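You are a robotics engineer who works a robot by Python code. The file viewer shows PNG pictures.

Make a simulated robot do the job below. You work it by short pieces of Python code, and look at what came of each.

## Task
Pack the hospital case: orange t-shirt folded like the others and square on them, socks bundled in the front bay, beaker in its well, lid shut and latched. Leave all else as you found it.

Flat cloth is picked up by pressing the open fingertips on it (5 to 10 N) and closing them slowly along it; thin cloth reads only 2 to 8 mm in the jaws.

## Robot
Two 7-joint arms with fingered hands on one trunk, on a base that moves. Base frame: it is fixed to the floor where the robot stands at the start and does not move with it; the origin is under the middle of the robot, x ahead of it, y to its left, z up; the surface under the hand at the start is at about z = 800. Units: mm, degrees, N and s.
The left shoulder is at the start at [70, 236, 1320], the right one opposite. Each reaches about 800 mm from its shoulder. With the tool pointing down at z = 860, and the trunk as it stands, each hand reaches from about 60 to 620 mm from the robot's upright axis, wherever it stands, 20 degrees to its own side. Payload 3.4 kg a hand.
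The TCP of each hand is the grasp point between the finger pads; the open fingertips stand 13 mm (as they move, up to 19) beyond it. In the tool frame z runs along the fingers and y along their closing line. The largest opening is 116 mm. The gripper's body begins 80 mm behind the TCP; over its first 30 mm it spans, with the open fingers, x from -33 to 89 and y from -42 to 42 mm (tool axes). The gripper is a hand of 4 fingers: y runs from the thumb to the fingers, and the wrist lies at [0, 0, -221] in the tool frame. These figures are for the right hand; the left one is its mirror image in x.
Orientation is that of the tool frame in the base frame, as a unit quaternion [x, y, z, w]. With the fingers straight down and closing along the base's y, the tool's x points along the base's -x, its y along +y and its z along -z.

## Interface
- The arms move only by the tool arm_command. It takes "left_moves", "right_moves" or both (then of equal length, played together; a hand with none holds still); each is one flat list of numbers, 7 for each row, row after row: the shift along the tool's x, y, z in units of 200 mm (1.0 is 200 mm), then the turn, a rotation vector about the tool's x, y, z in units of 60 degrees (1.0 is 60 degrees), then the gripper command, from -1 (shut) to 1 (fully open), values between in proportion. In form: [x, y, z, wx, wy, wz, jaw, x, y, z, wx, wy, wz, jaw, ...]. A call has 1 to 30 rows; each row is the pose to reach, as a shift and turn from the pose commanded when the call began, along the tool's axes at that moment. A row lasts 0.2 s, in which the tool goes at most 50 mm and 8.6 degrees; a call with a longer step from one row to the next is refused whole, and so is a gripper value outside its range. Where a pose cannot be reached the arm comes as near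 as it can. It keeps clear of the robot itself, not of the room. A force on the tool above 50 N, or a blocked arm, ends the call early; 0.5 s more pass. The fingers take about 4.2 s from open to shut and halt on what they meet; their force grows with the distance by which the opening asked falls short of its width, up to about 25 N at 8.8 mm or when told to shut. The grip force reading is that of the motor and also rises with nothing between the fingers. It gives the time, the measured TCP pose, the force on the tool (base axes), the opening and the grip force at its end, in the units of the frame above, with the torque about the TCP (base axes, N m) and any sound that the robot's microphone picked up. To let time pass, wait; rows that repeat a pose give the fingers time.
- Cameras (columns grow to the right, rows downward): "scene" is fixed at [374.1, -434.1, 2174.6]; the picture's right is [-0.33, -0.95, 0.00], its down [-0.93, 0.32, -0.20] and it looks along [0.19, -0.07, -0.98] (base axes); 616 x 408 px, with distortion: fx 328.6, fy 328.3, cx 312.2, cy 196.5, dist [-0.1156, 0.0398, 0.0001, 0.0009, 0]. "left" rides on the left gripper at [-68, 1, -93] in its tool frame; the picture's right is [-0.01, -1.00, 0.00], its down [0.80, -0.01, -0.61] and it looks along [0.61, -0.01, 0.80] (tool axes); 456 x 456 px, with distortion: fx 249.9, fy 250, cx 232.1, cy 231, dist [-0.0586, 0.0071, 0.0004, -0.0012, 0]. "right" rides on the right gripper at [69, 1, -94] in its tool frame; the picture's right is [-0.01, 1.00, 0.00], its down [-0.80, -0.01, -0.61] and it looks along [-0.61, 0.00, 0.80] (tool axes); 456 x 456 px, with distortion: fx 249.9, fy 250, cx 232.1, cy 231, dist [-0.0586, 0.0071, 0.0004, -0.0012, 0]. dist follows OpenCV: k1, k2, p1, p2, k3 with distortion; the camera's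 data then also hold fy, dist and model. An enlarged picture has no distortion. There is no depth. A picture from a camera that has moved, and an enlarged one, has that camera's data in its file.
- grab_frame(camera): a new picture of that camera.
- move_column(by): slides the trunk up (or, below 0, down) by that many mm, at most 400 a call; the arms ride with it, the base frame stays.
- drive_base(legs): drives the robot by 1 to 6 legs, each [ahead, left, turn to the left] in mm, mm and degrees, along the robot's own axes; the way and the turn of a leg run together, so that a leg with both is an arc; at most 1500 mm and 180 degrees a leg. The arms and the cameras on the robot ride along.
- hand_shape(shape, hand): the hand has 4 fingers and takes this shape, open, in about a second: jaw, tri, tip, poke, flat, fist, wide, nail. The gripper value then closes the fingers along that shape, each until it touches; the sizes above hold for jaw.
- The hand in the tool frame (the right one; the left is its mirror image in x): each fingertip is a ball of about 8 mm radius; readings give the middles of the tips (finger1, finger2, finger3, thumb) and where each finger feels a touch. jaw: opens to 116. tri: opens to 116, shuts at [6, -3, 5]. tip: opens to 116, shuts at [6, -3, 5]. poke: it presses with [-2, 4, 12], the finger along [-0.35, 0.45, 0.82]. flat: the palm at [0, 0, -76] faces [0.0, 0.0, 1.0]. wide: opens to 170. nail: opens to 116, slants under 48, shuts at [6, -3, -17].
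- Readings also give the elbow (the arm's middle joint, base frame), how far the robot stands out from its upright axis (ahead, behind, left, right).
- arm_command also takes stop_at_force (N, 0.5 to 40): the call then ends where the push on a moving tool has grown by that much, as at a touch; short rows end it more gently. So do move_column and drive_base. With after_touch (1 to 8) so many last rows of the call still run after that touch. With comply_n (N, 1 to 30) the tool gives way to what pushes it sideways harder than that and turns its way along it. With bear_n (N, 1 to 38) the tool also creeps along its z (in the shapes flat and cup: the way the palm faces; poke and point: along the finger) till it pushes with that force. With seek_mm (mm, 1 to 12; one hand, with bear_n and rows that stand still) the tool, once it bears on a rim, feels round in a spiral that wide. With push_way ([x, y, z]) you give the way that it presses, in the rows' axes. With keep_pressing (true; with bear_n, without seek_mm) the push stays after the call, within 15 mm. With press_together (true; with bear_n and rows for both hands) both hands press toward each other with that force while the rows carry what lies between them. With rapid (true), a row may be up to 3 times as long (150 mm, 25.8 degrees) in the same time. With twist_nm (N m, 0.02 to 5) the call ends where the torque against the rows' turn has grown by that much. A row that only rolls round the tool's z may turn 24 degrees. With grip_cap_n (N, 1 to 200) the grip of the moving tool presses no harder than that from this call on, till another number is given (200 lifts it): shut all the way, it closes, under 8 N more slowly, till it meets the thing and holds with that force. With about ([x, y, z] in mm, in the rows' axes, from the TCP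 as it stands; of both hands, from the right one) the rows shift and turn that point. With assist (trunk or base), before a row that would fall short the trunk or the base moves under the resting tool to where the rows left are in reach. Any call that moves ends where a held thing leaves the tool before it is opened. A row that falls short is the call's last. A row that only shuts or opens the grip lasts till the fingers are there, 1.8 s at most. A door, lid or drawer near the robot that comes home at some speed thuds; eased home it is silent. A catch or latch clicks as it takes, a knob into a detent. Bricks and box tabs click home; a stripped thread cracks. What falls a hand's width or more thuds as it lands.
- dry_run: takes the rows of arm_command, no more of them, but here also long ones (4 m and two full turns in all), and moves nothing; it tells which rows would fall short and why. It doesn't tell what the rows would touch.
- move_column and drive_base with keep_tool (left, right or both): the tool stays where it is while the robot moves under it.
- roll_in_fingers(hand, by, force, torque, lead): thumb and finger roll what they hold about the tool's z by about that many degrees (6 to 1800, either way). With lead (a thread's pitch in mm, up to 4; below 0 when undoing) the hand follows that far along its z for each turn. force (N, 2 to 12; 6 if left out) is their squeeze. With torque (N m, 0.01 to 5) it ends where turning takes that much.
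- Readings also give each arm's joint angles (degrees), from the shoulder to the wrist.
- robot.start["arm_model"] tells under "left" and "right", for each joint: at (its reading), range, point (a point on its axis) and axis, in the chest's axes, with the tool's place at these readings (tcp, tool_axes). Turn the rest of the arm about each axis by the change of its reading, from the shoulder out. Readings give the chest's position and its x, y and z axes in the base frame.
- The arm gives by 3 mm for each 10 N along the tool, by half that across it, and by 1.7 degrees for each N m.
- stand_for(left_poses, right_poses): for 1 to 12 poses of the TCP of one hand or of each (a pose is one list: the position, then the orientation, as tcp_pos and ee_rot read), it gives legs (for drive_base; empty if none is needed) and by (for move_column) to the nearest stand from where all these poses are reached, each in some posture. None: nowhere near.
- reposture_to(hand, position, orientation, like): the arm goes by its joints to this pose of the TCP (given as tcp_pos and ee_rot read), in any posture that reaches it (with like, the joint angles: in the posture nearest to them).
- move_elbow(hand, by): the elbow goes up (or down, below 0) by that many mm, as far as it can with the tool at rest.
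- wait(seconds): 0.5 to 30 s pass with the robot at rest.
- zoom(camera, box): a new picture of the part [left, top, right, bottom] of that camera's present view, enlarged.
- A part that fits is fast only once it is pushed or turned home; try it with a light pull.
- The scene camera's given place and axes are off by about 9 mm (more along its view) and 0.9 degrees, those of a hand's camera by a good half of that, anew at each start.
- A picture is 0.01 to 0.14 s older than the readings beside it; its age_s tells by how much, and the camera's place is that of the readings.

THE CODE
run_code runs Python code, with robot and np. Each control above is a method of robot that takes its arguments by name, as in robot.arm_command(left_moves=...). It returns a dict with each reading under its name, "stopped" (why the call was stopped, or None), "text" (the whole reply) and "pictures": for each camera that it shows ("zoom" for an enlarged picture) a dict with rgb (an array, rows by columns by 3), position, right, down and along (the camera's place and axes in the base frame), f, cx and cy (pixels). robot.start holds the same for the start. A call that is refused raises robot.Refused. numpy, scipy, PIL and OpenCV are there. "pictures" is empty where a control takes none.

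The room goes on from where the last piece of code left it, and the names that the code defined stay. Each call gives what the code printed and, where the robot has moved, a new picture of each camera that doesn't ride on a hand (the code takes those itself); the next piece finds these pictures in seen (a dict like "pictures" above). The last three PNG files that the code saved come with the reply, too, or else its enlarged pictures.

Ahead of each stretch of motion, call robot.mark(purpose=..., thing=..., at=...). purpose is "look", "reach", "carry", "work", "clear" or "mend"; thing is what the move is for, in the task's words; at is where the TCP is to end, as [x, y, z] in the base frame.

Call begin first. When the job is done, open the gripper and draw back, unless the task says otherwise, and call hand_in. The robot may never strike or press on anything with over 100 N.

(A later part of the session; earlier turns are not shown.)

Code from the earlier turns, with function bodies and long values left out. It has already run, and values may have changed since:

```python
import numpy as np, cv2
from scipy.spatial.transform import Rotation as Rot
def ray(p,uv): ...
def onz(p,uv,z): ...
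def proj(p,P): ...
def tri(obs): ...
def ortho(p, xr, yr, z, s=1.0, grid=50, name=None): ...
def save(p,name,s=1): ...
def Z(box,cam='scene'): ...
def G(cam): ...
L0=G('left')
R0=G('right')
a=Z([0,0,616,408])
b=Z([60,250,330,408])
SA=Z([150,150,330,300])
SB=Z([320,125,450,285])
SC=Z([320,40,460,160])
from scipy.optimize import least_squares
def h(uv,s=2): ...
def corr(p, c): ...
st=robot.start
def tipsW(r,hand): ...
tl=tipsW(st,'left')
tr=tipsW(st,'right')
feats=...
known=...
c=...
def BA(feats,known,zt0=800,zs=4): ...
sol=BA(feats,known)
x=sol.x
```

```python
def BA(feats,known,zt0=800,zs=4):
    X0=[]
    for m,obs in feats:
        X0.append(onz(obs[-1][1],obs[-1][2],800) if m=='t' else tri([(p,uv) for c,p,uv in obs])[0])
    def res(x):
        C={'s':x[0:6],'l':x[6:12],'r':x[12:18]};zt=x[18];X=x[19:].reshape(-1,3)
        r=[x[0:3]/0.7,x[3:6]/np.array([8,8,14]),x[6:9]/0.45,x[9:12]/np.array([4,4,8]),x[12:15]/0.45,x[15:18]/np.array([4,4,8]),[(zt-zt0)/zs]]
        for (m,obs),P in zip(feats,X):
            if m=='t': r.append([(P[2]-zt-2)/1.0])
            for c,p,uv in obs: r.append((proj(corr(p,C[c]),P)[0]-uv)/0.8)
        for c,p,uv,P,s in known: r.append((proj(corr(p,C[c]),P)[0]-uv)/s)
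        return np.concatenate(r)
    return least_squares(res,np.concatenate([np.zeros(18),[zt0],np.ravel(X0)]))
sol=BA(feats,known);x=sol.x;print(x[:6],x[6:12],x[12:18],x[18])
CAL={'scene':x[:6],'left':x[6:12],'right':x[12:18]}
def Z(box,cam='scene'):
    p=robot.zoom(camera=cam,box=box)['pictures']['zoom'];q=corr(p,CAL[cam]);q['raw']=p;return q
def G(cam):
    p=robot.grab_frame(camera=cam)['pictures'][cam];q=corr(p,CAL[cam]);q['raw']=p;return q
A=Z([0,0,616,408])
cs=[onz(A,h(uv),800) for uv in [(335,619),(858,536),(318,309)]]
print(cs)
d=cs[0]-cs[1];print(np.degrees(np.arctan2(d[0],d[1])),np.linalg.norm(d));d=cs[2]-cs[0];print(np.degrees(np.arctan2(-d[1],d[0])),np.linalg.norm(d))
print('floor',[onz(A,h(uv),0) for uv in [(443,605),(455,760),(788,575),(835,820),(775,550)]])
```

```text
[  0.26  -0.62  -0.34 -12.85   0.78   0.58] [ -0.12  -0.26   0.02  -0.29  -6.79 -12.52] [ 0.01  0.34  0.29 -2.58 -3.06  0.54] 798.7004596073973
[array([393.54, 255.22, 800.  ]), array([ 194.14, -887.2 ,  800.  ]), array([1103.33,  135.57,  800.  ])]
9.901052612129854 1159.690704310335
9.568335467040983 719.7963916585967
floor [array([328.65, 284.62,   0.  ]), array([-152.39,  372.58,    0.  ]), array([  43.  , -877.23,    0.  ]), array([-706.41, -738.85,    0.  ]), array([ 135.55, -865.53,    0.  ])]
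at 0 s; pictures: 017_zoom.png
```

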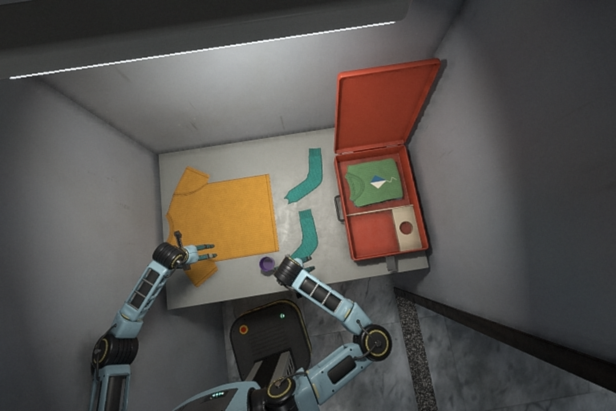

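```python
TH=-9.8
RT=Rot.from_euler('z',TH,degrees=True)
def W(P): return RT.apply(np.array(P,float))      # table -> base
def T(P): return RT.inv().apply(np.array(P,float)) # base -> table
def orthoT(p,xr,yr,z,s=1.0,grid=50,name=None):
    q=dict(p)
    for k in ('position','right','down','along'): q[k]=T(p[k])
    return ortho(q,xr,yr,z,s,grid,name)
def onT(p,uv,z): return T(onz(p,uv,z))
def cS(p): return corr(p,CAL['scene'])
SAc,SBc,SCc=cS(SA),cS(SB),cS(SC)
orthoT(SAc,(340,1060),(-600,340),801,1.35,name='a.png')
orthoT(SBc,(340,1060),(-900,-250),830,1.35,name='b.png')
for n,uv in dict(farSlvOut=(294,68),farSlvIn=(418,120),farPit=(407,168),farHem=(759,114),nearHem=(817,560),nearPit=(446,620),nearSlvIn=(467,664),nearSlvOut=(345,768),farSh=(208,236),farNeck=(175,342),farCollar=(160,358),nearCollar=(168,503),neckMid=(185,425)).items():
    print(n,onT(SAc,h(uv),801))
print('beaker rim',T(sol.x[19:].reshape(-1,3)[-1]))
for zz in (815,830,845):
  print(zz,[onT(SBc,h(uv),zz)[:2] for uv in [(429,189),(415,242),(443,373),(484,416),(732,364),(684,150)]])
for zz in (880,900,920):
  print(zz,[onT(SBc,h(uv),zz)[:2] for uv in [(360,134),(745,75),(873,641),(462,709)]])
print('floor inner far right',onT(SBc,h((708,122)),804))
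```

```text
farSlvOut [983.44 184.09 801.  ]
farSlvIn [922.34  85.55 801.  ]
farPit [882.81  97.88 801.  ]
farHem [ 883.41 -193.71  801.  ]
nearHem [ 516.46 -193.9   801.  ]
nearPit [515.26  97.32 801.  ]
nearSlvIn [479.52  84.08 801.  ]
nearSlvOut [416.61 183.33 801.  ]
farSh [850.94 263.31 801.  ]
farNeck [767.4  294.69 801.  ]
farCollar [756.23 307.34 801.  ]
nearCollar [639.25 307.04 801.  ]
neckMid [699.03 290.36 801.  ]
beaker rim [ 468.41 -143.47  874.65]
815 [array([ 861.93, -566.01]), array([ 816.92, -545.74]), array([ 700.08, -548.96]), array([ 658.46, -576.34]), array([ 669.89, -790.93]), array([ 862.22, -790.61])]
830 [array([ 857.32, -563.64]), array([ 812.8 , -543.59]), array([ 697.25, -546.78]), array([ 656.09, -573.86]), array([ 667.39, -786.07]), array([ 857.6 , -785.76])]
845 [array([ 852.7 , -561.27]), array([ 808.69, -541.44]), array([ 694.43, -544.6 ]), array([ 653.73, -571.37]), array([ 664.9 , -781.22]), array([ 852.98, -780.91])]
880 [array([ 897.9 , -507.69]), array([ 898.73, -833.45]), array([ 427.32, -830.47]), array([ 425.38, -506.79])]
900 [array([ 890.88, -505.27]), array([ 891.7, -826. ]), array([ 427.58, -823.06]), array([ 425.66, -504.39])]
920 [array([ 883.86, -502.86]), array([ 884.67, -818.55]), array([ 427.84, -815.65]), array([ 425.95, -501.99])]
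floor inner far right [ 887.64 -820.32  804.  ]
at 0 s; pictures: a.png, b.png
```

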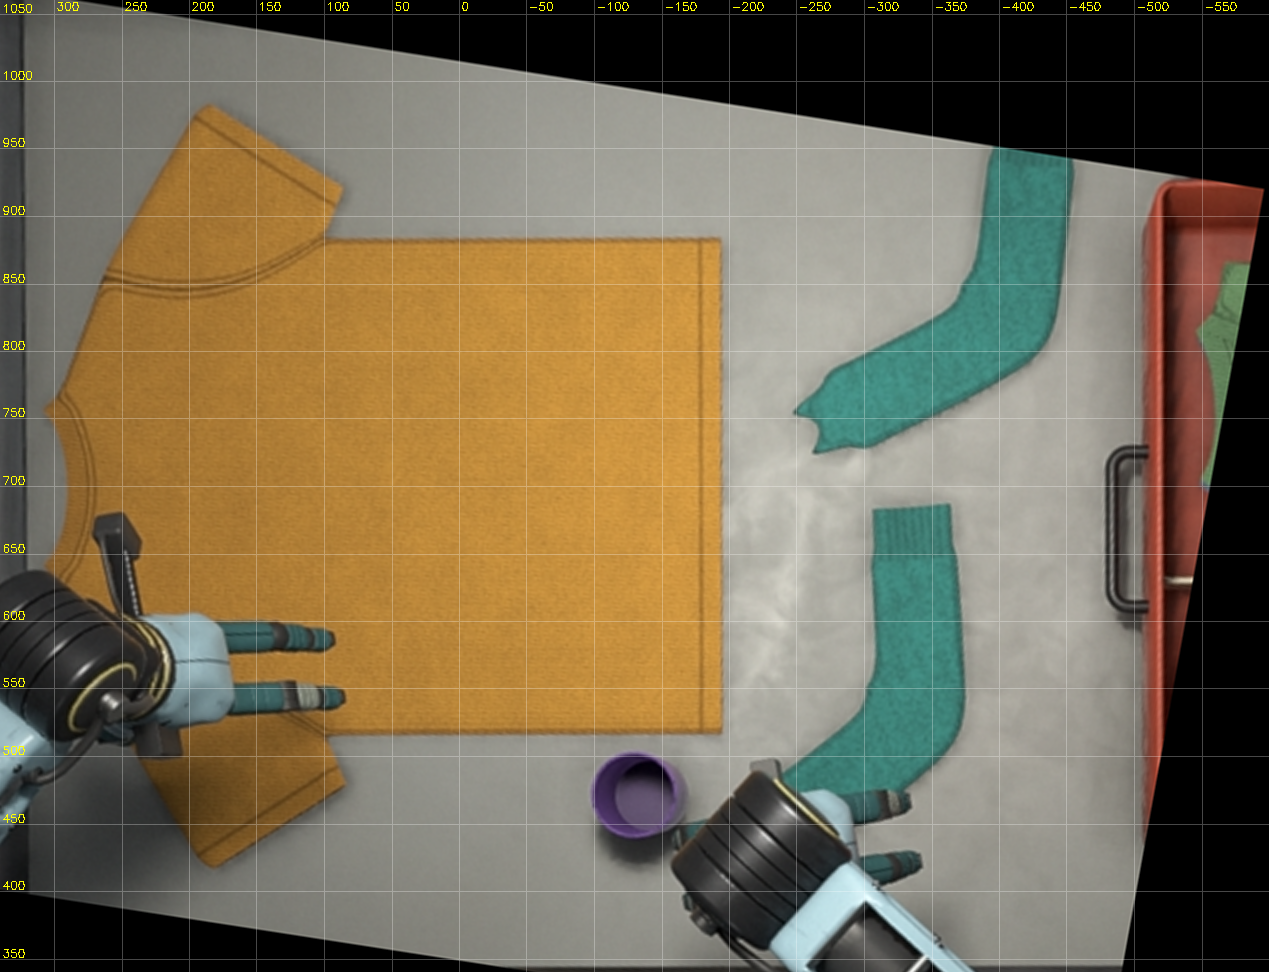

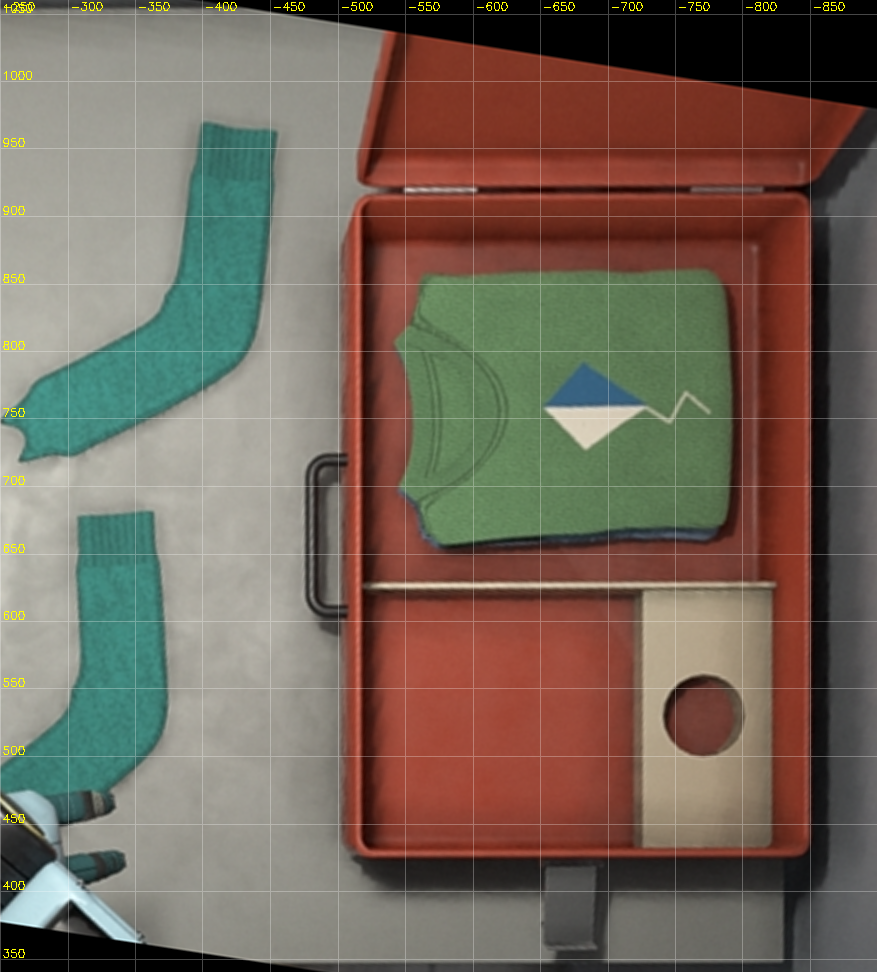

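```python
bc=cS(b);L0c=corr(L0,CAL['left']);R0c=corr(R0,CAL['right'])
def vline(obs):
    A=[];B=[]
    for p,uv in obs:
        o,d=ray(p,uv);n=np.array([-d[1],d[0]]);n/=np.linalg.norm(n);A.append(n);B.append(n@o[:2])
    return np.linalg.lstsq(np.array(A),np.array(B),rcond=None)[0]
print('col left',vline([(bc,h((845,675))),(L0c,h((413,505))),(L0c,h((385,778)))]))
print('col right',vline([(bc,h((1000,620))),(L0c,h((518,515))),(L0c,h((548,778)))]))
for zz in (150,250,300,350): print(zz,[onz(bc,h(uv),zz)[:2] for uv in [(887,592),(1043,538),(900,340),(790,560),(1115,470)]])
for zz in (1300,1400): print('chest front',zz,[onz(bc,h(uv),zz)[:2] for uv in [(650,730),(770,688),(890,685)]])
AM=st['arm_model']
def fk(hand,q):
    m=AM[hand];R=np.eye(3);t=np.zeros(3);pts=[];axs=[]
    for i in range(7):
        p=np.array(m['point'][i]);a=np.array(m['axis'][i]);a=a/np.linalg.norm(a)
        pts.append(R@p+t);axs.append(R@a)
        Ri=Rot.from_rotvec(a*np.radians(q[i]-m['at'][i])).as_matrix()
        t=R@(p-Ri@p)+t;R=R@Ri
    Rt=np.array(m['tool_axes']).T
    return R@np.array(m['tcp'])+t,R@Rt,np.array(pts),np.array(axs)
for hd in ('left','right'):
    p,R,pts,ax=fk(hd,st[hd+'_joint angles']);print(pts,np.linalg.norm(pts[3]-pts[1]),np.linalg.norm(pts[5]-pts[3]),np.linalg.norm(p-pts[5]))
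    p,R,pts,ax=fk(hd,[0,0,0,0,0,0,0]);print('zero',p,R,pts,ax)
```

```text
col left [-65.49 107.9 ]
col right [-35.37 -97.09]
150 [array([-74.03, 131.42]), array([-76.72, -88.47]), array([229.77,  23.63]), array([  5.78, 245.09]), array([ -26.11, -208.07])]
250 [array([-51.71, 104.09]), array([ -54.26, -104.94]), array([237.08,   1.62]), array([ 24.16, 212.14]), array([  -6.16, -218.62])]
300 [array([-40.55,  90.42]), array([ -43.04, -113.17]), array([240.74,  -9.38]), array([ 33.35, 195.67]), array([   3.81, -223.9 ])]
350 [array([-29.39,  76.76]), array([ -31.81, -121.41]), array([244.39, -20.38]), array([ 42.53, 179.2 ]), array([  13.79, -229.18])]
chest front 1300 [array([156.21, -33.84]), array([ 155.44, -104.82]), array([ 135.1 , -170.79])]
chest front 1400 [array([181.56, -78.23]), array([ 180.87, -141.09]), array([ 162.86, -199.5 ])]
[[  66.5   171.1     0.  ]
 [  66.5   238.     -0.1 ]
 [ 141.39  241.06  -33.51]
 [ 321.59  222.08 -101.47]
 [ 404.19  164.09 -109.52]
 [ 539.3     8.79  -94.25]
 [ 539.47    8.76 -149.25]] 274.948923092832 304.8687258476997 221.40203250963478
zero [  68.53  236.9  -798.47] [[ 0.  1.  0.]
 [ 1. -0. -0.]
 [-0.  0. -1.]] [[  66.5   171.1     0.  ]
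 [  66.49  238.     -0.1 ]
 [  66.72  237.84  -82.16]
 [  95.82  237.61 -273.47]
 [  67.41  237.46 -370.65]
 [  67.93  237.19 -577.07]
 [  68.07  237.14 -632.07]] [[ 0. -1.  0.]
 [ 1.  0.  0.]
 [-0.  0.  1.]
 [ 0. -1.  0.]
 [-0.  0.  1.]
 [ 0. -1.  0.]
 [-0.  0.  1.]]
[[  66.5  -167.3     0.5 ]
 [  66.5  -234.2     0.6 ]
 [  72.89 -314.21  -16.45]
 [ 116.16 -498.05  -58.92]
 [ 210.36 -460.96  -61.97]
 [ 373.98 -335.48  -54.78]
 [ 374.27 -335.64 -109.68]] 274.99930805592777 304.82468803711055 221.40309392737817
zero [  68.66 -235.27 -797.77] [[ 0.  1.  0.]
 [ 1. -0. -0.]
 [-0.  0. -1.]] [[  66.5  -167.3     0.5 ]
 [  66.5  -234.2     0.6 ]
 [  66.74 -234.33  -81.46]
 [  95.9  -234.55 -272.82]
 [  67.51 -234.69 -370.05]
 [  68.07 -234.98 -576.37]
 [  68.18 -235.06 -631.27]] [[ 0. -1.  0.]
 [-1. -0. -0.]
 [ 0. -0. -1.]
 [-0. -1.  0.]
 [ 0. -0. -1.]
 [-0. -1.  0.]
 [ 0. -0. -1.]]
at 0 s; pictures: none, as the robot has not moved
```

```python
def Rtool(yaw=0,leanX=0,leanY=0):
    # table frame. yaw 0: tool x=-X,y=+Y,z down. leanX>0: wrist toward +X ; leanY>0: wrist toward +Y
    R0=Rot.from_matrix(np.array([[-1,0,0],[0,1,0],[0,0,-1.]]))
    return Rot.from_rotvec(np.radians([-leanY,leanX,0]))*Rot.from_euler('z',yaw,degrees=True)*R0
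def chestT(stand):
    X,Y,hd,zc=stand;Rc=Rot.from_euler('z',hd,degrees=True);return np.array([X,Y,zc])+Rc.apply([3,-2,0]),Rc
def ik(hand,P,R,q0,stand,it=60):
    c,Rc=chestT(stand);Pc=Rc.inv().apply(np.array(P)-c);Rg=(Rc.inv()*R).as_matrix()
    q=np.array(q0,float);rg=np.array(AM[hand]['range'])
    for k in range(it):
        p,Rm,pts,ax=fk(hand,q)
        e=np.concatenate([Pc-p,200*Rot.from_matrix(Rg@Rm.T).as_rotvec()])
        if np.linalg.norm(e)<0.3:break
        J=np.concatenate([np.cross(ax,p-pts).T,200*ax.T])
        w=np.ones(7)
        for _ in range(3):
            Jw=J*w;dq=np.degrees(w*(Jw.T@np.linalg.solve(Jw@Jw.T+100*np.eye(6),e)))
            bad=((q+dq>rg[:,1]-2)&(dq>0))|((q+dq<rg[:,0]+2)&(dq<0))
            if not (bad&(w>0.1)).any():break
            w[bad]=0.02
        dq*=min(1,15/np.abs(dq).max());q=np.clip(q+dq,rg[:,0]+1,rg[:,1]-1)
    p,Rm,pts,ax=fk(hand,q)
    return q,np.linalg.norm(e),Rc.apply(pts)+c
def simpath(hand,poses,q0,stand,n=6,show=True):
    q=np.array(q0,float);c,Rc=chestT(stand);p,Rm,_,_=fk(hand,q);P0=Rc.apply(p)+c;R0=Rc*Rot.from_matrix(Rm)
    for P,R in poses:
        P=np.array(P,float);rv=(R*R0.inv()).as_rotvec()
        for t in np.linspace(0,1,n+1)[1:]:
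            q,e,pts=ik(hand,P0+(P-P0)*t,Rot.from_rotvec(rv*t)*R0,q,stand)
        if show: print(hand,P,'err %.0f'%e,'q',q.round(),'elbow',pts[3].round())
        P0,R0=P,R
    return q
for stand in [(170,-170,0,1320),(250,-200,0,1280),(330,-170,0,1230)]:
    print(stand)
    simpath('left',[((478,160,815),Rtool(90)),((700,160,830),Rtool(90,25)),((922,160,815),Rtool(90)),((700,160,830),Rtool(90,-25))],st['left_joint angles'],stand)
    simpath('right',[((552,-168,815),Rtool(90)),((640,-168,830),Rtool(90,25)),((848,-168,815),Rtool(90)),((760,-168,830),Rtool(90,-25))],st['right_joint angles'],stand)
r=robot.dry_run(left_moves=[0.3,0,0.5,0,0,-1.3,1]);print(r)
```

```text
(170, -170, 0, 1320)
left [478. 160. 815.] err 0 q [   8.   69.  -52.  109. -130.   60.   42.] elbow [ 273.  313. 1203.]
left [700. 160. 830.] err 36 q [  57.   16.  -58.   16. -122.   84.   -2.] elbow [ 475.  117. 1188.]
left [922. 160. 815.] err 123 q [ 64.  15. -90.  15. -94.  43.   2.] elbow [ 483.  109. 1200.]
left [700. 160. 830.] err 0 q [  61.   54. -104.   81. -130.   33.   54.] elbow [ 398.  269. 1225.]
right [ 552. -168.  815.] err 0 q [  37.   10.  -76.   78. -141.   81.   65.] elbow [ 410. -429. 1106.]
right [ 640. -168.  830.] err 27 q [  56.  -16.  -64.   13. -120.   82.   28.] elbow [ 458. -305. 1188.]
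right [ 848. -168.  815.] err 98 q [  61.  -12.  -89.   13. -107.   47.   29.] elbow [ 469. -320. 1197.]
right [ 760. -168.  830.] err 0 q [  58.   -7.  -96.   34. -132.   48.   61.] elbow [ 465. -345. 1176.]
(250, -200, 0, 1280)
left [478. 160. 815.] err 0 q [  -1.   91.  -57.  126. -131.   46.   52.] elbow [ 335.  310. 1260.]
left [700. 160. 830.] err 0 q [  47.   34.  -53.   48. -119.   99.    7.] elbow [ 505.  172. 1129.]
left [922. 160. 815.] err 59 q [  63.   16.  -57.   12. -121.   58.   -6.] elbow [ 566.   87. 1170.]
left [700. 160. 830.] err 0 q [  20.   71.  -56.  104. -139.   44.   46.] elbow [ 373.  287. 1180.]
right [ 552. -168.  815.] err 0 q [  34.   11.  -81.   96. -144.   90.   79.] elbow [ 477. -463. 1057.]
right [ 640. -168.  830.] err 0 q [  48.   -7.  -67.   47. -119.   95.   48.] elbow [ 527. -378. 1110.]
right [ 848. -168.  815.] err 44 q [  58.  -19.  -50.   14. -145.   63.   31.] elbow [ 544. -327. 1165.]
right [ 760. -168.  830.] err 0 q [  56.    5.  -93.   70. -146.   68.   79.] elbow [ 547. -432. 1127.]
(330, -170, 0, 1230)
left [478. 160. 815.] err 9 q [  -5.  105.  -64.  143. -148.   41.   72.] elbow [ 416.  337. 1275.]
left [700. 160. 830.] err 0 q [  29.   51.  -42.   89. -113.  107.   26.] elbow [ 511.  265. 1076.]
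left [922. 160. 815.] err 0 q [  56.   24.  -47.   38. -130.   81.    4.] elbow [ 624.  160. 1102.]
left [700. 160. 830.] err 0 q [  -9.   86.  -34.  129. -149.   47.   64.] elbow [ 418.  338. 1191.]
right [ 552. -168.  815.] err 0 q [  29.   19.  -83.  119. -148.  102.   89.] elbow [ 533. -470.  999.]
right [ 640. -168.  830.] err 0 q [  38.   11.  -66.   88. -118.  106.   67.] elbow [ 579. -431. 1024.]
right [ 848. -168.  815.] err 0 q [  55.   -1.  -67.   52. -131.   85.   48.] elbow [ 630. -375. 1083.]
right [ 760. -168.  830.] err 0 q [  43.   18.  -80.  102. -159.   87.   79.] elbow [ 588. -462. 1038.]
{'stopped': None, 'text': 'every row is in reach\nleft fingertips at the last pose, as now bent (base frame): [[424.0, 39.0, 897.0], [416.0, 2.0, 897.0], [545.0, -26.0, 897.0], [553.0, 12.0, 897.0]]', 'every row is in reach': '', 'left fingertips at the last pose, as now bent (base frame)': [[424.0, 39.0, 897.0], [416.0, 2.0, 897.0], [545.0, -26.0, 897.0], [553.0, 12.0, 897.0]], 'pictures': {}}
at 0 s; pictures: scene
```

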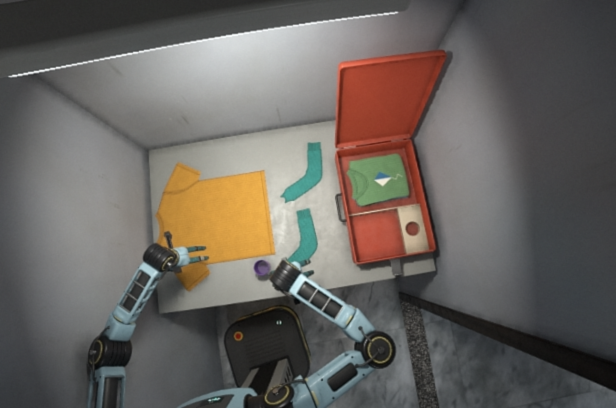

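```python
S={}
def upd(r):
    for k,v in r.items():
        if k not in('pictures',): S[k]=v
    return r
upd(st)
def pose(hand): return T(S[hand+'_tcp_pos']),RT.inv()*Rot.from_quat(S[hand+'_ee_rot'])
def stand():
    c=T(S['chest position']);ax=np.array(S['chest axes']);hd=np.degrees(np.arctan2(ax[0][1],ax[0][0]))-TH
    o=c-Rot.from_euler('z',hd,degrees=True).apply([3,-2,0]);return (o[0],o[1],hd,c[2])
def rep(r=None):
    if r is not None: print('stopped:',r['stopped'],'|',[l for l in r['text'].split('\n') if not l.startswith(('left_','right_','clock','trunk','robot x','stands','chest'))])
    for hd in('left','right'):
        P,R=pose(hd);print(hd,P.round(1),'z',R.apply([0,0,1]),'y',R.apply([0,1,0]),'w',S[hd+'_width'],'gf',S[hd+'_finger_force'],'F',T(S[hd+'_ft_force']).round(1),'elb',T(S[hd+'_elbow']).round(),'q',np.round(S[hd+'_joint angles']))
    print('stand',np.round(stand(),1),'t',S['clock'])
def jaw(w): return float(np.clip(w/58-1,-1,1))
JW={'left':116,'right':116}
def mkrows(hand,traj,base=None):
    P0,R0=base if base else pose(hand);out=[]
    for P,R,w in traj:
        out+=list(R0.inv().apply(np.array(P)-P0)/200)+list(np.degrees((R0.inv()*R).as_rotvec())/60)+[jaw(w)]
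    return [float(v) for v in out]
from scipy.interpolate import PchipInterpolator,CubicSpline
def path(hand,wps,n,ease=True,start=None,ts=None):
    # wps: list of (P,R,w); smooth path from the present pose, n rows
    P0,R0=start if start else pose(hand)
    Ps=[P0]+[np.array(p[0],float) for p in wps];Rs=[R0]+[p[1] for p in wps];ws=[JW[hand]]+[p[2] for p in wps]
    if ts is None:
        d=[max(np.linalg.norm(Ps[i+1]-Ps[i]),np.degrees((Rs[i].inv()*Rs[i+1]).magnitude())*5.8,1) for i in range(len(wps))]
        t=np.concatenate([[0],np.cumsum(d)]);t/=t[-1]
    else: t=np.array([0]+list(ts),float)
    f=PchipInterpolator(t,np.array(Ps));out=[]
    u=np.linspace(0,1,n+1)[1:]
    if ease: u=u-0.55*np.sin(2*np.pi*u)/(2*np.pi)
    for s in u:
        i=min(np.searchsorted(t,s,side='right')-1,len(wps)-1);a=(s-t[i])/(t[i+1]-t[i])
        R=Rs[i]*Rot.from_rotvec((Rs[i].inv()*Rs[i+1]).as_rotvec()*a)
        out.append((f(s),R,ws[i]+(ws[i+1]-ws[i])*a))
    return out
def steps(hand,tr):
    P0,R0=pose(hand);m=0;a=0
    for P,R,w in tr:
        m=max(m,np.linalg.norm(P-P0));a=max(a,np.degrees((R0.inv()*R).magnitude()));P0,R0=P,R
    return round(m,1),round(a,1)
def go(left=None,right=None,dry=False,**kw):
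    a={}
    if left is not None:a['left_moves']=mkrows('left',left)
    if right is not None:a['right_moves']=mkrows('right',right)
    if dry:
        print([ (hd,steps(hd,t)) for hd,t in(('left',left),('right',right)) if t is not None]);r=robot.dry_run(**a);print(r['text'].split('\nleft fingertips')[0].split('\nright fingertips')[0]);return r
    r=upd(robot.arm_command(**a,**kw))
    if left is not None:JW['left']=left[-1][2]
    if right is not None:JW['right']=right[-1][2]
    rep(r);return r
def leg(X,Y,hd):
    x0,y0,h0,_=stand();dh=hd-h0;a=np.radians(dh)
    v=Rot.from_euler('z',-(h0+dh/2),degrees=True).apply([X-x0,Y-y0,0])/np.sinc(a/2/np.pi)
    return [float(v[0]),float(v[1]),float(dh)]
def mark(p,t,at): robot.mark(purpose=p,thing=t,at=[float(v) for v in W(at)])
print(stand(),leg(250,-245,0))
mark('reach','orange t-shirt',(478,160,815))
r=upd(robot.drive_base(legs=[leg(250,-245,0)]));rep(r)
L1=G('left');R1=G('right');save(L1,'l.png',2);save(R1,'r.png',2)
```

```text
(np.float64(0.47568299932514213), np.float64(0.1836455394313652), np.float64(9.8), np.float64(1320.0999999999997)) [227.94730793954747, -265.9252096349422, -9.8]
stopped: None | []
left [ 798.8 -238.  1002. ] z [-0.  0. -1.] y [-0.  1.  0.] w 115.9 gf 0.1 F [-0.5  0.3  0. ] elb [ 579.  -25. 1218.] q [  66.    2.  -67.   57. -122.   94.  -41.]
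right [ 634.2 -582.9 1041.4] z [-0.  0. -1.] y [-0.  1.  0.] w 115.9 gf 0.1 F [ 0.  -0.2 -0.2] elb [ 373. -745. 1260.] q [  20.   77.  -26.  123. -103.   92.  128.]
stand [ 253.5 -244.3    0.1 1320.1] t 3.0
at 3 s; pictures: scene, l.png, r.png
```

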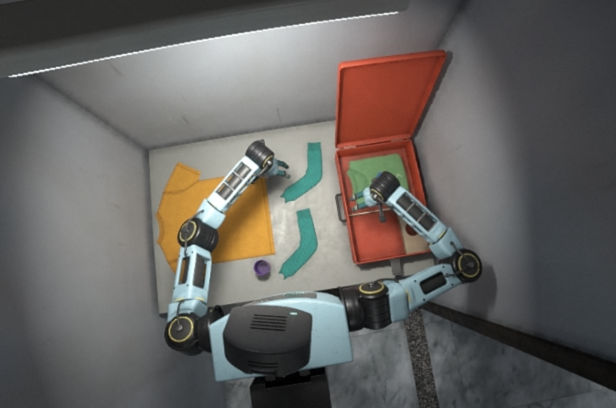

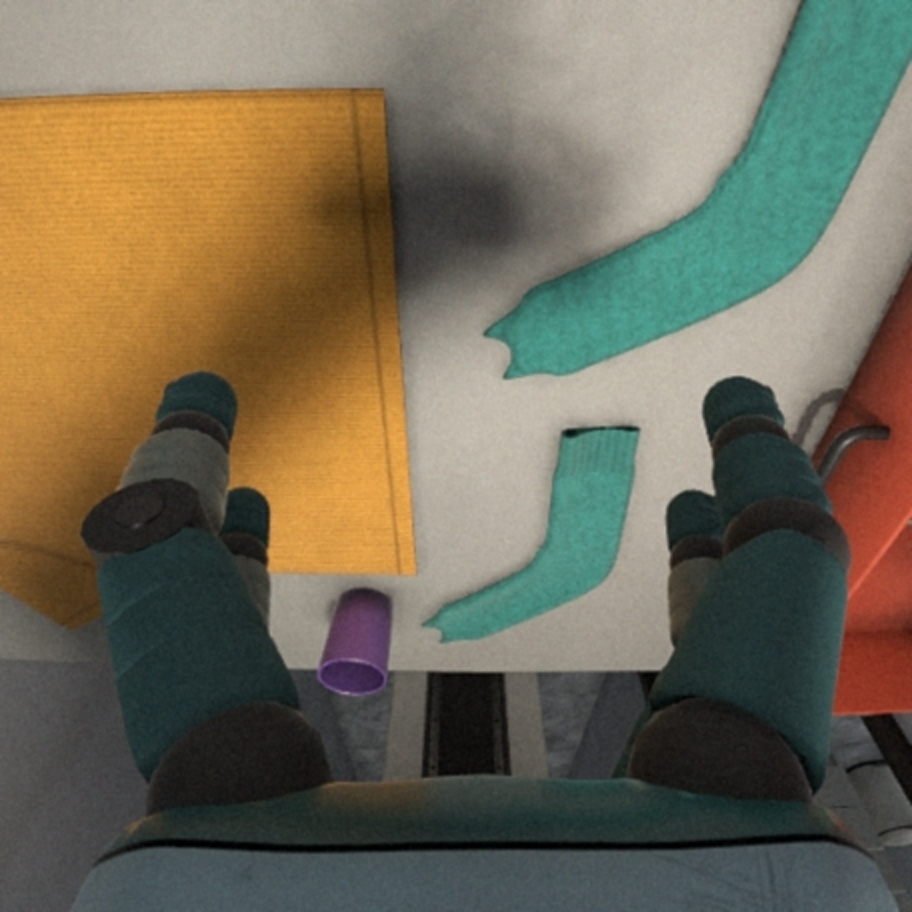

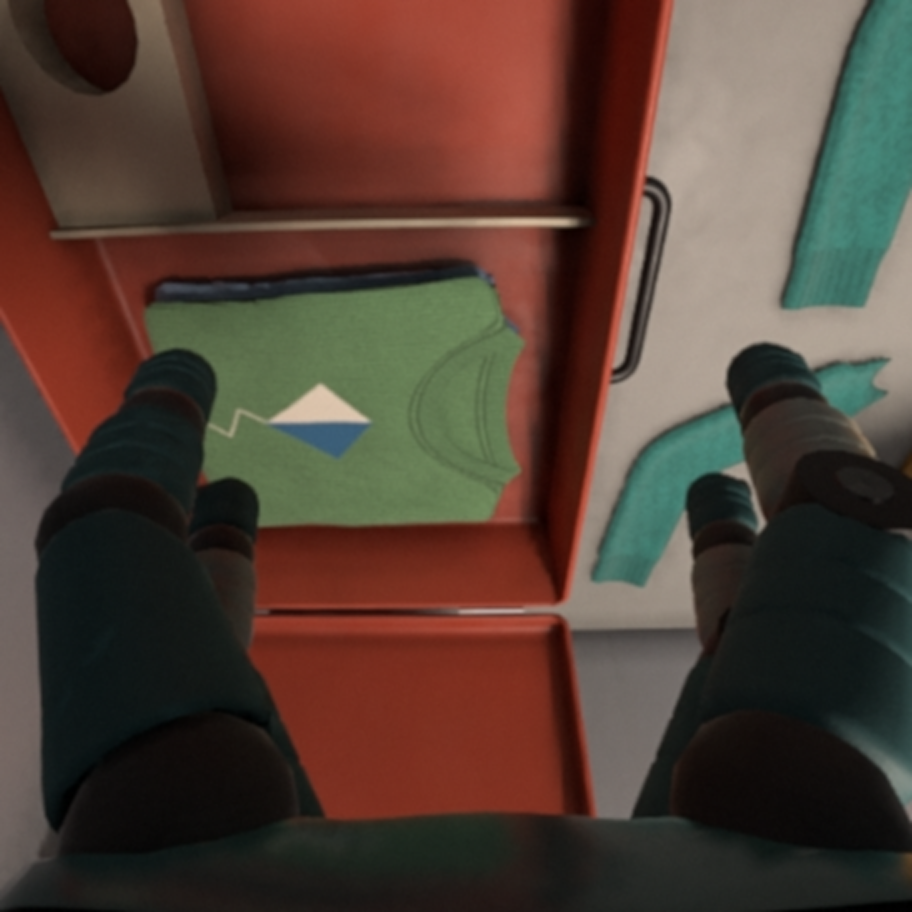

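```python
L1r,R1r=L1['raw'],R1['raw']
feats[3][1].append(('l',L1r,h((415,575))))
feats[4][1].append(('l',L1r,h((384,89))))
feats[5][1].extend([('l',L1r,h((561,430))),('r',R1r,h((864,306)))])
feats[6][1].extend([('l',L1r,h((639,427))),('r',R1r,h((783,308)))])
feats[7][1].extend([('l',L1r,h((483,334))),('r',R1r,h((887,392)))])
feats[8][1].extend([('l',L1r,h((505,379))),('r',R1r,h((890,359)))])
feats[9][1].append(('r',R1r,h((643,586))))
feats[10][1].append(('l',L1r,h((352,676))))
feats[0][1].append(('l',L1r,h((72,629))))
names=['nSlvOut','nSlvIn','nPit','nHem','fHem','cuffN1','cuffN2','toeF1','toeF2','cuffF','beaker']
more={'kiteTop':[('s',SB,h((555,283))),('r',R1r,h((372,422)))],
'kiteFar':[('s',SB,h((582,241))),('r',R1r,h((338,458)))],
'kiteNear':[('s',SB,h((597,314))),('r',R1r,h((321,383)))],
'kiteBot':[('s',SB,h((641,270))),('r',R1r,h((268,423)))],
'gCollarFar':[('s',SB,h((415,242))),('r',R1r,h((521,470)))],
'gCollarNear':[('s',SB,h((443,372))),('r',R1r,h((525,342)))],
'gShFar':[('s',SB,h((429,190))),('r',R1r,h((490,521)))],
'gShNear':[('s',SB,h((484,414))),('r',R1r,h((480,277)))],
'gFoldNear':[('s',SB,h((731,361))),('r',R1r,h((147,305)))],
'divRight':[('s',SB,h((788,405))),('r',R1r,h((52,234)))],
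'hingeL1':[('s',SB,h((400,124))),('r',R1r,h((524,611)))],
'hingeL2':[('s',SB,h((461,116))),('r',R1r,h((458,611)))],
'rimBL':[('s',SB,h((366,137))),('r',R1r,h((565,600)))],
}
for k,v in more.items(): feats.append(('f',v));names.append(k)
feats.append(('t',[('r',R0,h((559,202))),('l',L1r,h((440,642)))]));names.append('toeN1')
feats.append(('t',[('r',R0,h((577,254))),('l',L1r,h((422,625)))]));names.append('toeN2')
sol=BA(feats,known);x=sol.x;print(x[:6],x[6:12],x[12:18],x[18],np.sqrt(np.mean(sol.fun**2)),np.abs(sol.fun).max())
for n,P in zip(names,x[19:].reshape(-1,3)):print(n,T(P))
CAL={'scene':x[:6],'left':x[6:12],'right':x[12:18]}
a=Z([245,190,335,290]);orthoT(a,(380,720),(-420,-60),801,3,grid=20,name='a.png')
b=Z([215,140,335,230],'right');save(b,'b.png',2)
```

```text
[  0.1   -0.68  -0.22 -11.76  -0.85   6.51] [ -0.54   0.12  -0.09  -1.39  -7.6  -12.44] [-0.06  0.23  0.23 -2.23 -3.14  0.99] 801.5683116478851 0.6439790361230613 1.89933200466856
nSlvOut [417.29 180.59 803.65]
nSlvIn [478.08  82.8  803.95]
nPit [515.27  96.72 803.32]
nHem [ 516.76 -194.13  803.05]
fHem [ 879.32 -194.86  803.1 ]
cuffN1 [ 680.69 -306.32  804.93]
cuffN2 [ 683.76 -362.94  803.72]
toeF1 [ 751.65 -248.66  802.66]
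toeF2 [ 720.91 -263.52  803.47]
cuffF [ 976.64 -400.91  804.52]
beaker [ 468.42 -143.59  875.43]
kiteTop [ 755.27 -650.49  833.57]
kiteFar [ 788.04 -680.45  831.93]
kiteNear [ 723.55 -680.73  833.38]
kiteBot [ 754.82 -724.59  833.67]
gCollarFar [ 810.98 -541.36  821.7 ]
gCollarNear [ 695.19 -544.92  834.54]
gShFar [ 852.51 -562.76  834.24]
gShNear [ 656.89 -573.63  824.18]
gFoldNear [ 667.96 -782.96  829.24]
divRight [ 622.52 -819.26  835.78]
hingeL1 [ 892.9  -538.9   894.73]
hingeL2 [ 891.99 -590.06  894.37]
rimBL [ 886.87 -508.27  890.43]
toeN1 [ 407.85 -215.58  803.47]
toeN2 [ 435.79 -196.49  803.08]
at 3 s; pictures: a.png, b.png
```

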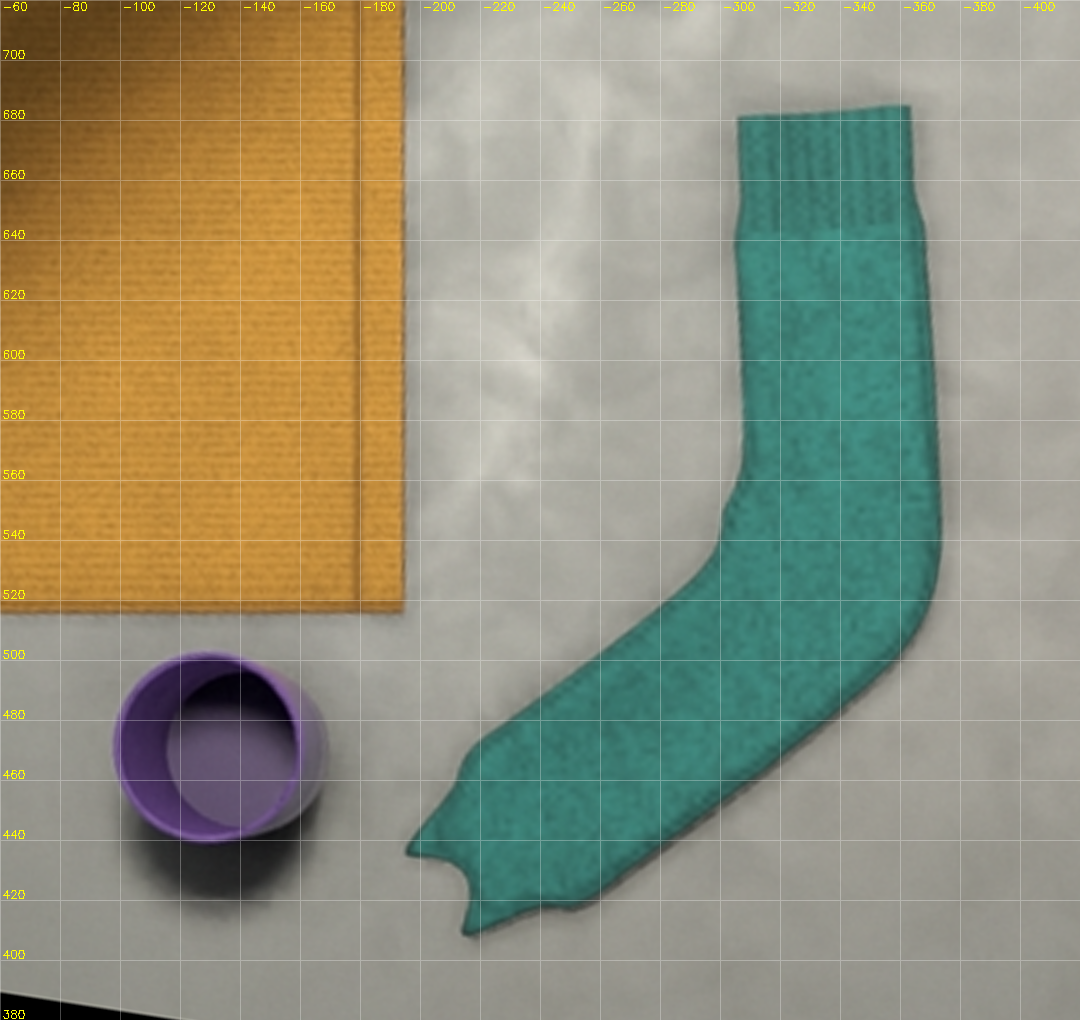

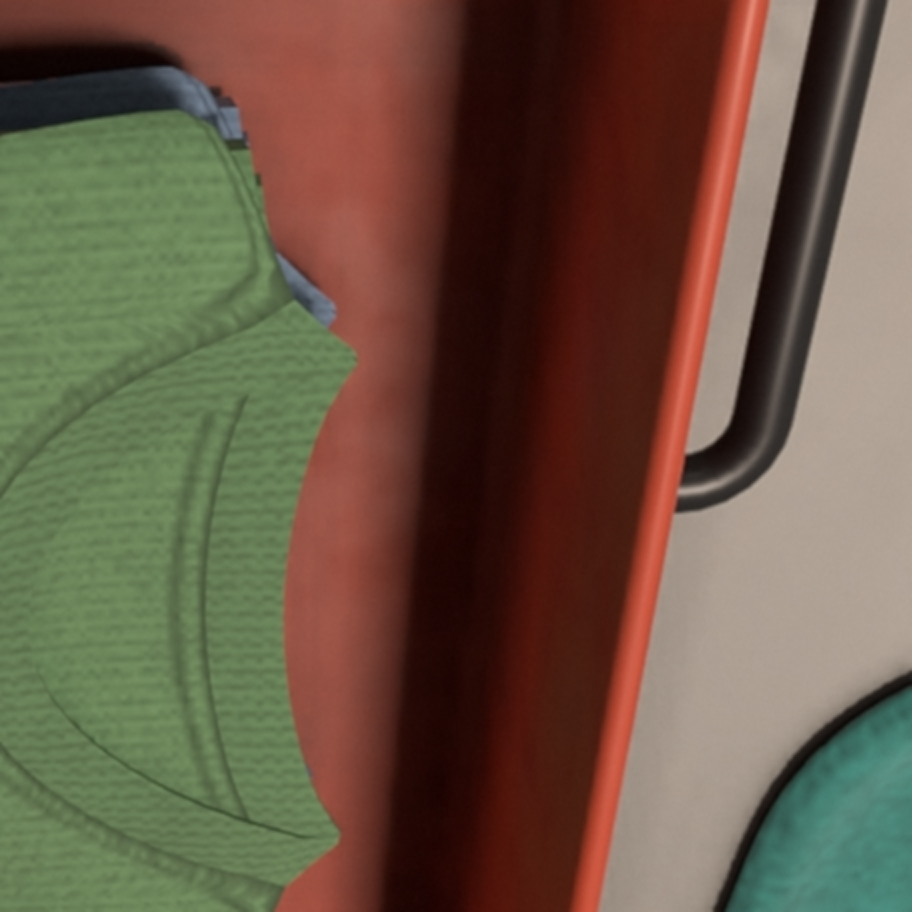

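```python
mark('reach','orange t-shirt',(478,160,850))
upd(robot.move_column(by=-110))
R90=Rtool(90)
tl_=path('left',[((620,-10,905),Rtool(45),75),((480,160,855),R90,44)],18)
tr_=path('right',[((610,-380,940),Rtool(45),75),((565,-168,895),R90,36)],18)
go(tl_,tr_,dry=True)
```

```text
[('left', (np.float64(44.1), np.float64(7.9))), ('right', (np.float64(36.1), np.float64(7.7)))]
every row is in reach
at 5 s; pictures: scene
```

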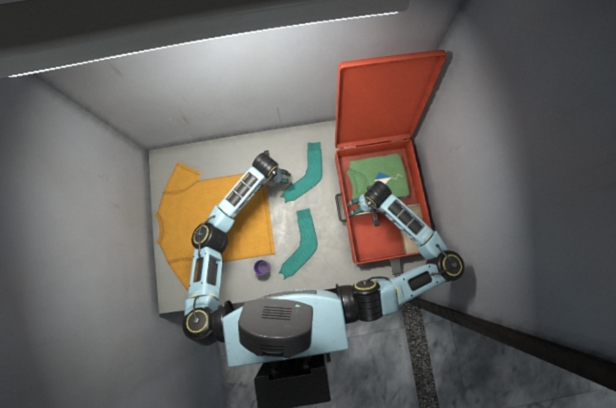

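```python
go(tl_,tr_)
L2=G('left');R2=G('right');save(L2,'l.png',2);save(R2,'r.png',2)
print(S['left_fingertips'],S['right_fingertips'])
```

```text
stopped: None | ["left joints allow a turn about the tool's z of: [280.0, -140.0]", "right joints allow a turn about the tool's z of: [90.0, -270.0]"]
left [479.6 160.2 853.7] z [ 0. -0. -1.] y [-1.  0. -0.] w 42.6 gf 0.0 F [ 0.  -0.7  0. ] elb [ 303.  246. 1310.] q [  18.  117.  -66.  137. -106.   41.   34.]
right [ 564.3 -167.1  894.5] z [-0. -0. -1.] y [-1.  0.  0.] w 35.8 gf 0.0 F [ 0.2 -0.3  0.1] elb [ 573. -472. 1094.] q [  65.    4.  -87.  103. -114.   96.   97.]
stand [ 252.5 -241.2    0.1 1209.8] t 10.1
[[-18.5, 29.9, 5.3], [19.2, 30.4, 4.9], [19.3, -29.8, 4.7], [-18.7, -29.7, 4.9]] [[18.9, 26.2, 4.6], [-18.1, 25.3, 5.0], [-19.7, -26.3, 4.7], [18.5, -24.7, 4.6]]
at 10 s; pictures: scene, l.png, r.png
```

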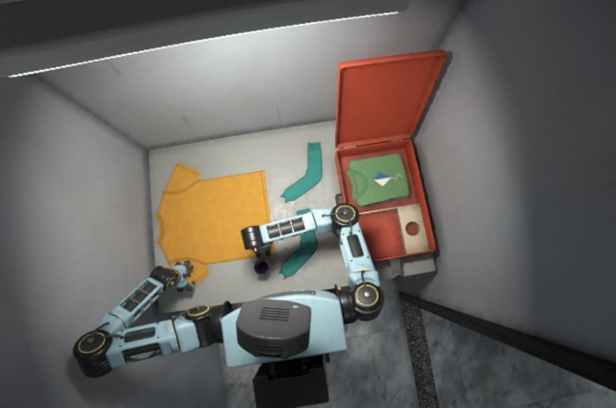

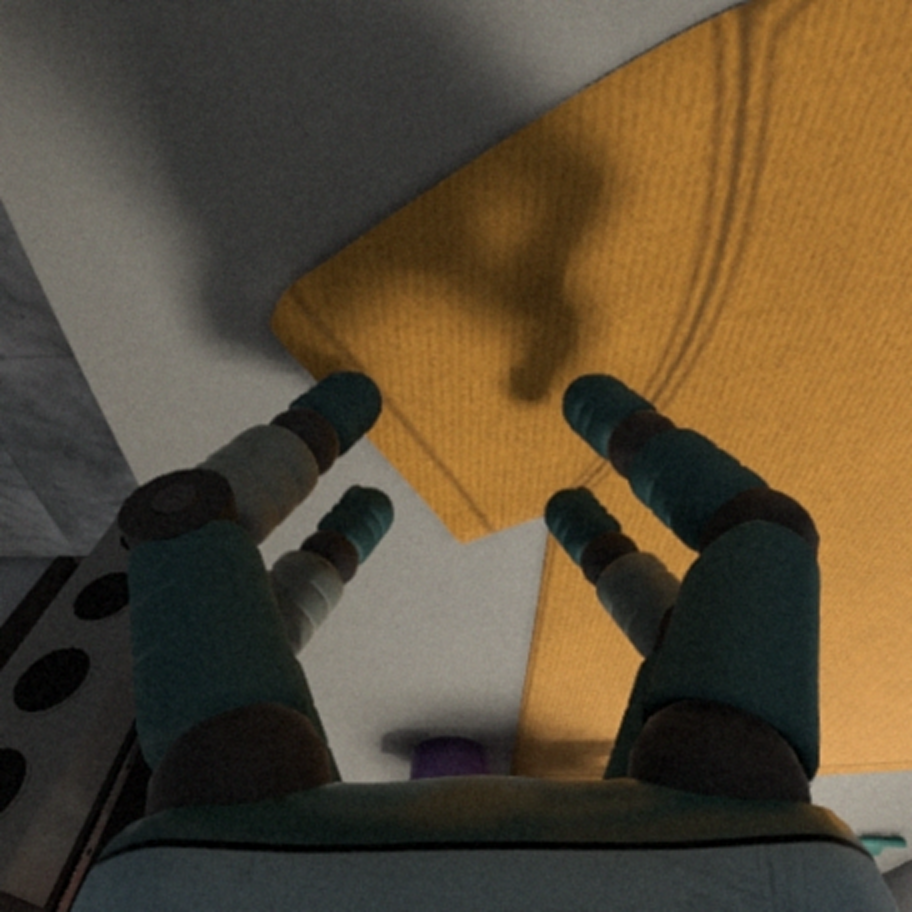

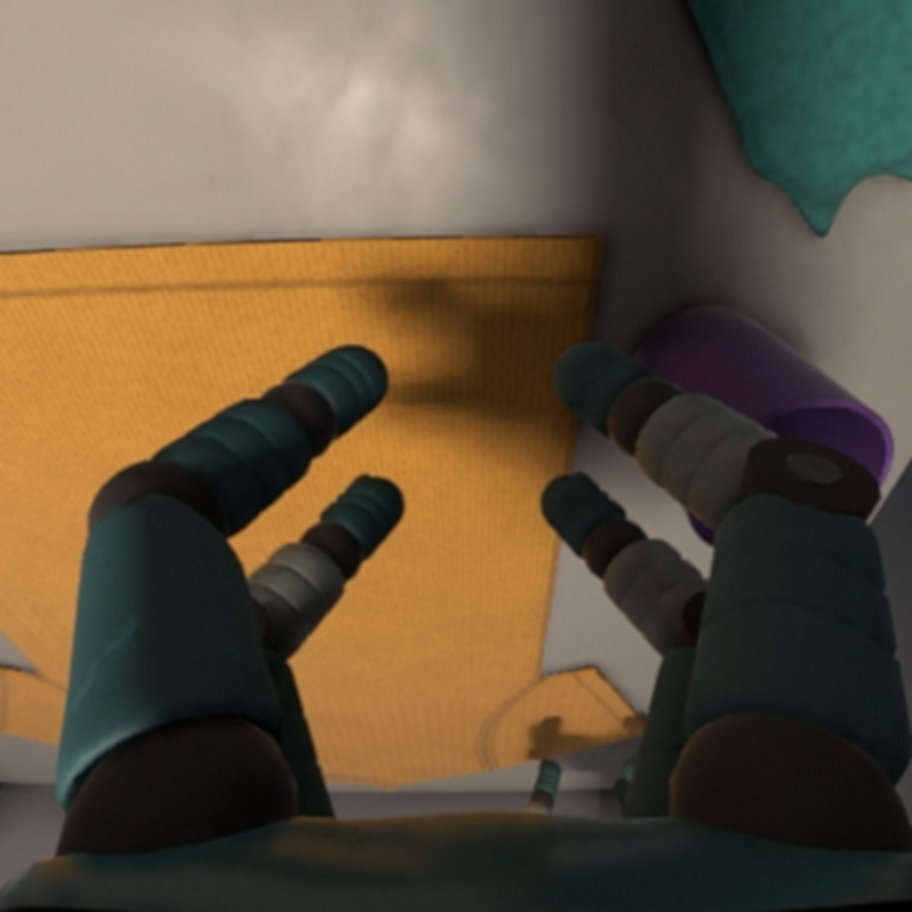

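```python
mark('reach','orange t-shirt sleeve',(495,160,816))
go(left=path('left',[((476,162,821),R90,44)],3))
def pinch(hand,shift,n=9,F=7,pre=4,post=3,**kw):
    P,R=pose(hand);w0=JW[hand];tr=[(P,R,w0)]*pre
    for i in range(1,n+1): tr.append((P+np.array(shift,float)*i/n,R,w0*(1-i/n)))
    tr+= [tr[-1]]*post
    return tr
r=go(left=pinch('left',(20,0,0)),bear_n=7)
print(r['text'])
L3=G('left');save(L3,'l.png',2)
a=Z([150,220,240,300]);save(a,'a.png',1)
```

```text
stopped: None | ["left joints allow a turn about the tool's z of: [280.0, -140.0]"]
left [476.  161.6 820.7] z [-0.  0. -1.] y [-1. -0.  0.] w 42.6 gf 0.0 F [ 0.2 -0.3 -0.1] elb [ 313.  256. 1283.] q [  16.  111.  -68.  134. -114.   40.   39.]
right [ 564.2 -167.2  894.5] z [-0. -0. -1.] y [-1.  0.  0.] w 35.8 gf 0.0 F [ 0.5 -0.3  0.2] elb [ 573. -472. 1094.] q [  65.    4.  -87.  103. -114.   96.   97.]
stand [ 252.5 -241.2    0.1 1209.8] t 11.2
stopped: None | ["left joints allow a turn about the tool's z of: [290.0, -130.0]"]
left [495.3 161.6 812.9] z [-0.  0. -1.] y [-1.   -0.01  0.  ] w 12.9 gf 25.1 F [-2.9 -0.9  7.6] elb [ 319.  261. 1263.] q [  16.  106.  -66.  130. -112.   44.   38.]
right [ 563.8 -167.6  894.7] z [-0. -0. -1.] y [-1.  0.  0.] w 35.8 gf 0.2 F [ 0.  -0.1  0.1] elb [ 574. -472. 1095.] q [  65.    4.  -87.  103. -114.   96.   97.]
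stand [ 251.5 -242.     0.1 1209.8] t 14.5
clock: 14.5
left_tcp_pos: [515.6, 74.9, 812.9]
left_ee_rot: [-0.646, 0.763, 0.001, 0.001]
left_ft_force: [-3.0, -0.4, 7.6]
left_mean force: [-2.55, -0.36, 7.11]
left_ft_torque: [0.07, -0.08, -0.01]
left_width: 12.9
left_finger_force: 25.1
left_shape: jaw
left_fingertips: [[-19.1, 5.0, 1.3], [19.4, 7.7, 1.5], [19.2, -8.1, 1.7], [-18.9, -10.1, 1.6]]
left_joint angles: [16.4, 106.4, -65.7, 129.9, -112.2, 43.5, 37.9]
left_elbow: [359.0, 203.0, 1263.0]
right_tcp_pos: [527.0, -261.1, 894.7]
right_ee_rot: [-0.643, 0.765, 0.001, -0.001]
right_ft_force: [0.0, -0.1, 0.1]
right_mean force: [0.04, -0.22, 0.16]
right_ft_torque: [0.02, 0.02, 0.0]
right_width: 35.8
right_finger_force: 0.2
right_shape: jaw
right_fingertips: [[18.9, 26.2, 4.6], [-18.1, 25.3, 5.0], [-19.7, -26.3, 4.7], [18.5, -24.7, 4.6]]
right_joint angles: [64.9, 4.2, -87.0, 103.0, -114.2, 96.4, 96.9]
right_elbow: [485.0, -563.0, 1095.0]
left joints allow a turn about the tool's z of: [290.0, -130.0]
trunk travel left (down, up): [-717.0, 223.0]
robot x, y, heading: [207.5, -284.1, -9.5]
stands out: [390.0, 260.0, 570.0, 300.0]
chest position: [209.3, -283.8, 1209.8]
chest axes: [[0.9856, -0.1689, -0.0008], [0.1689, 0.9856, -0.0009], [0.0009, 0.0008, 1.0]]
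at 15 s; pictures: scene, l.png, a.png
```

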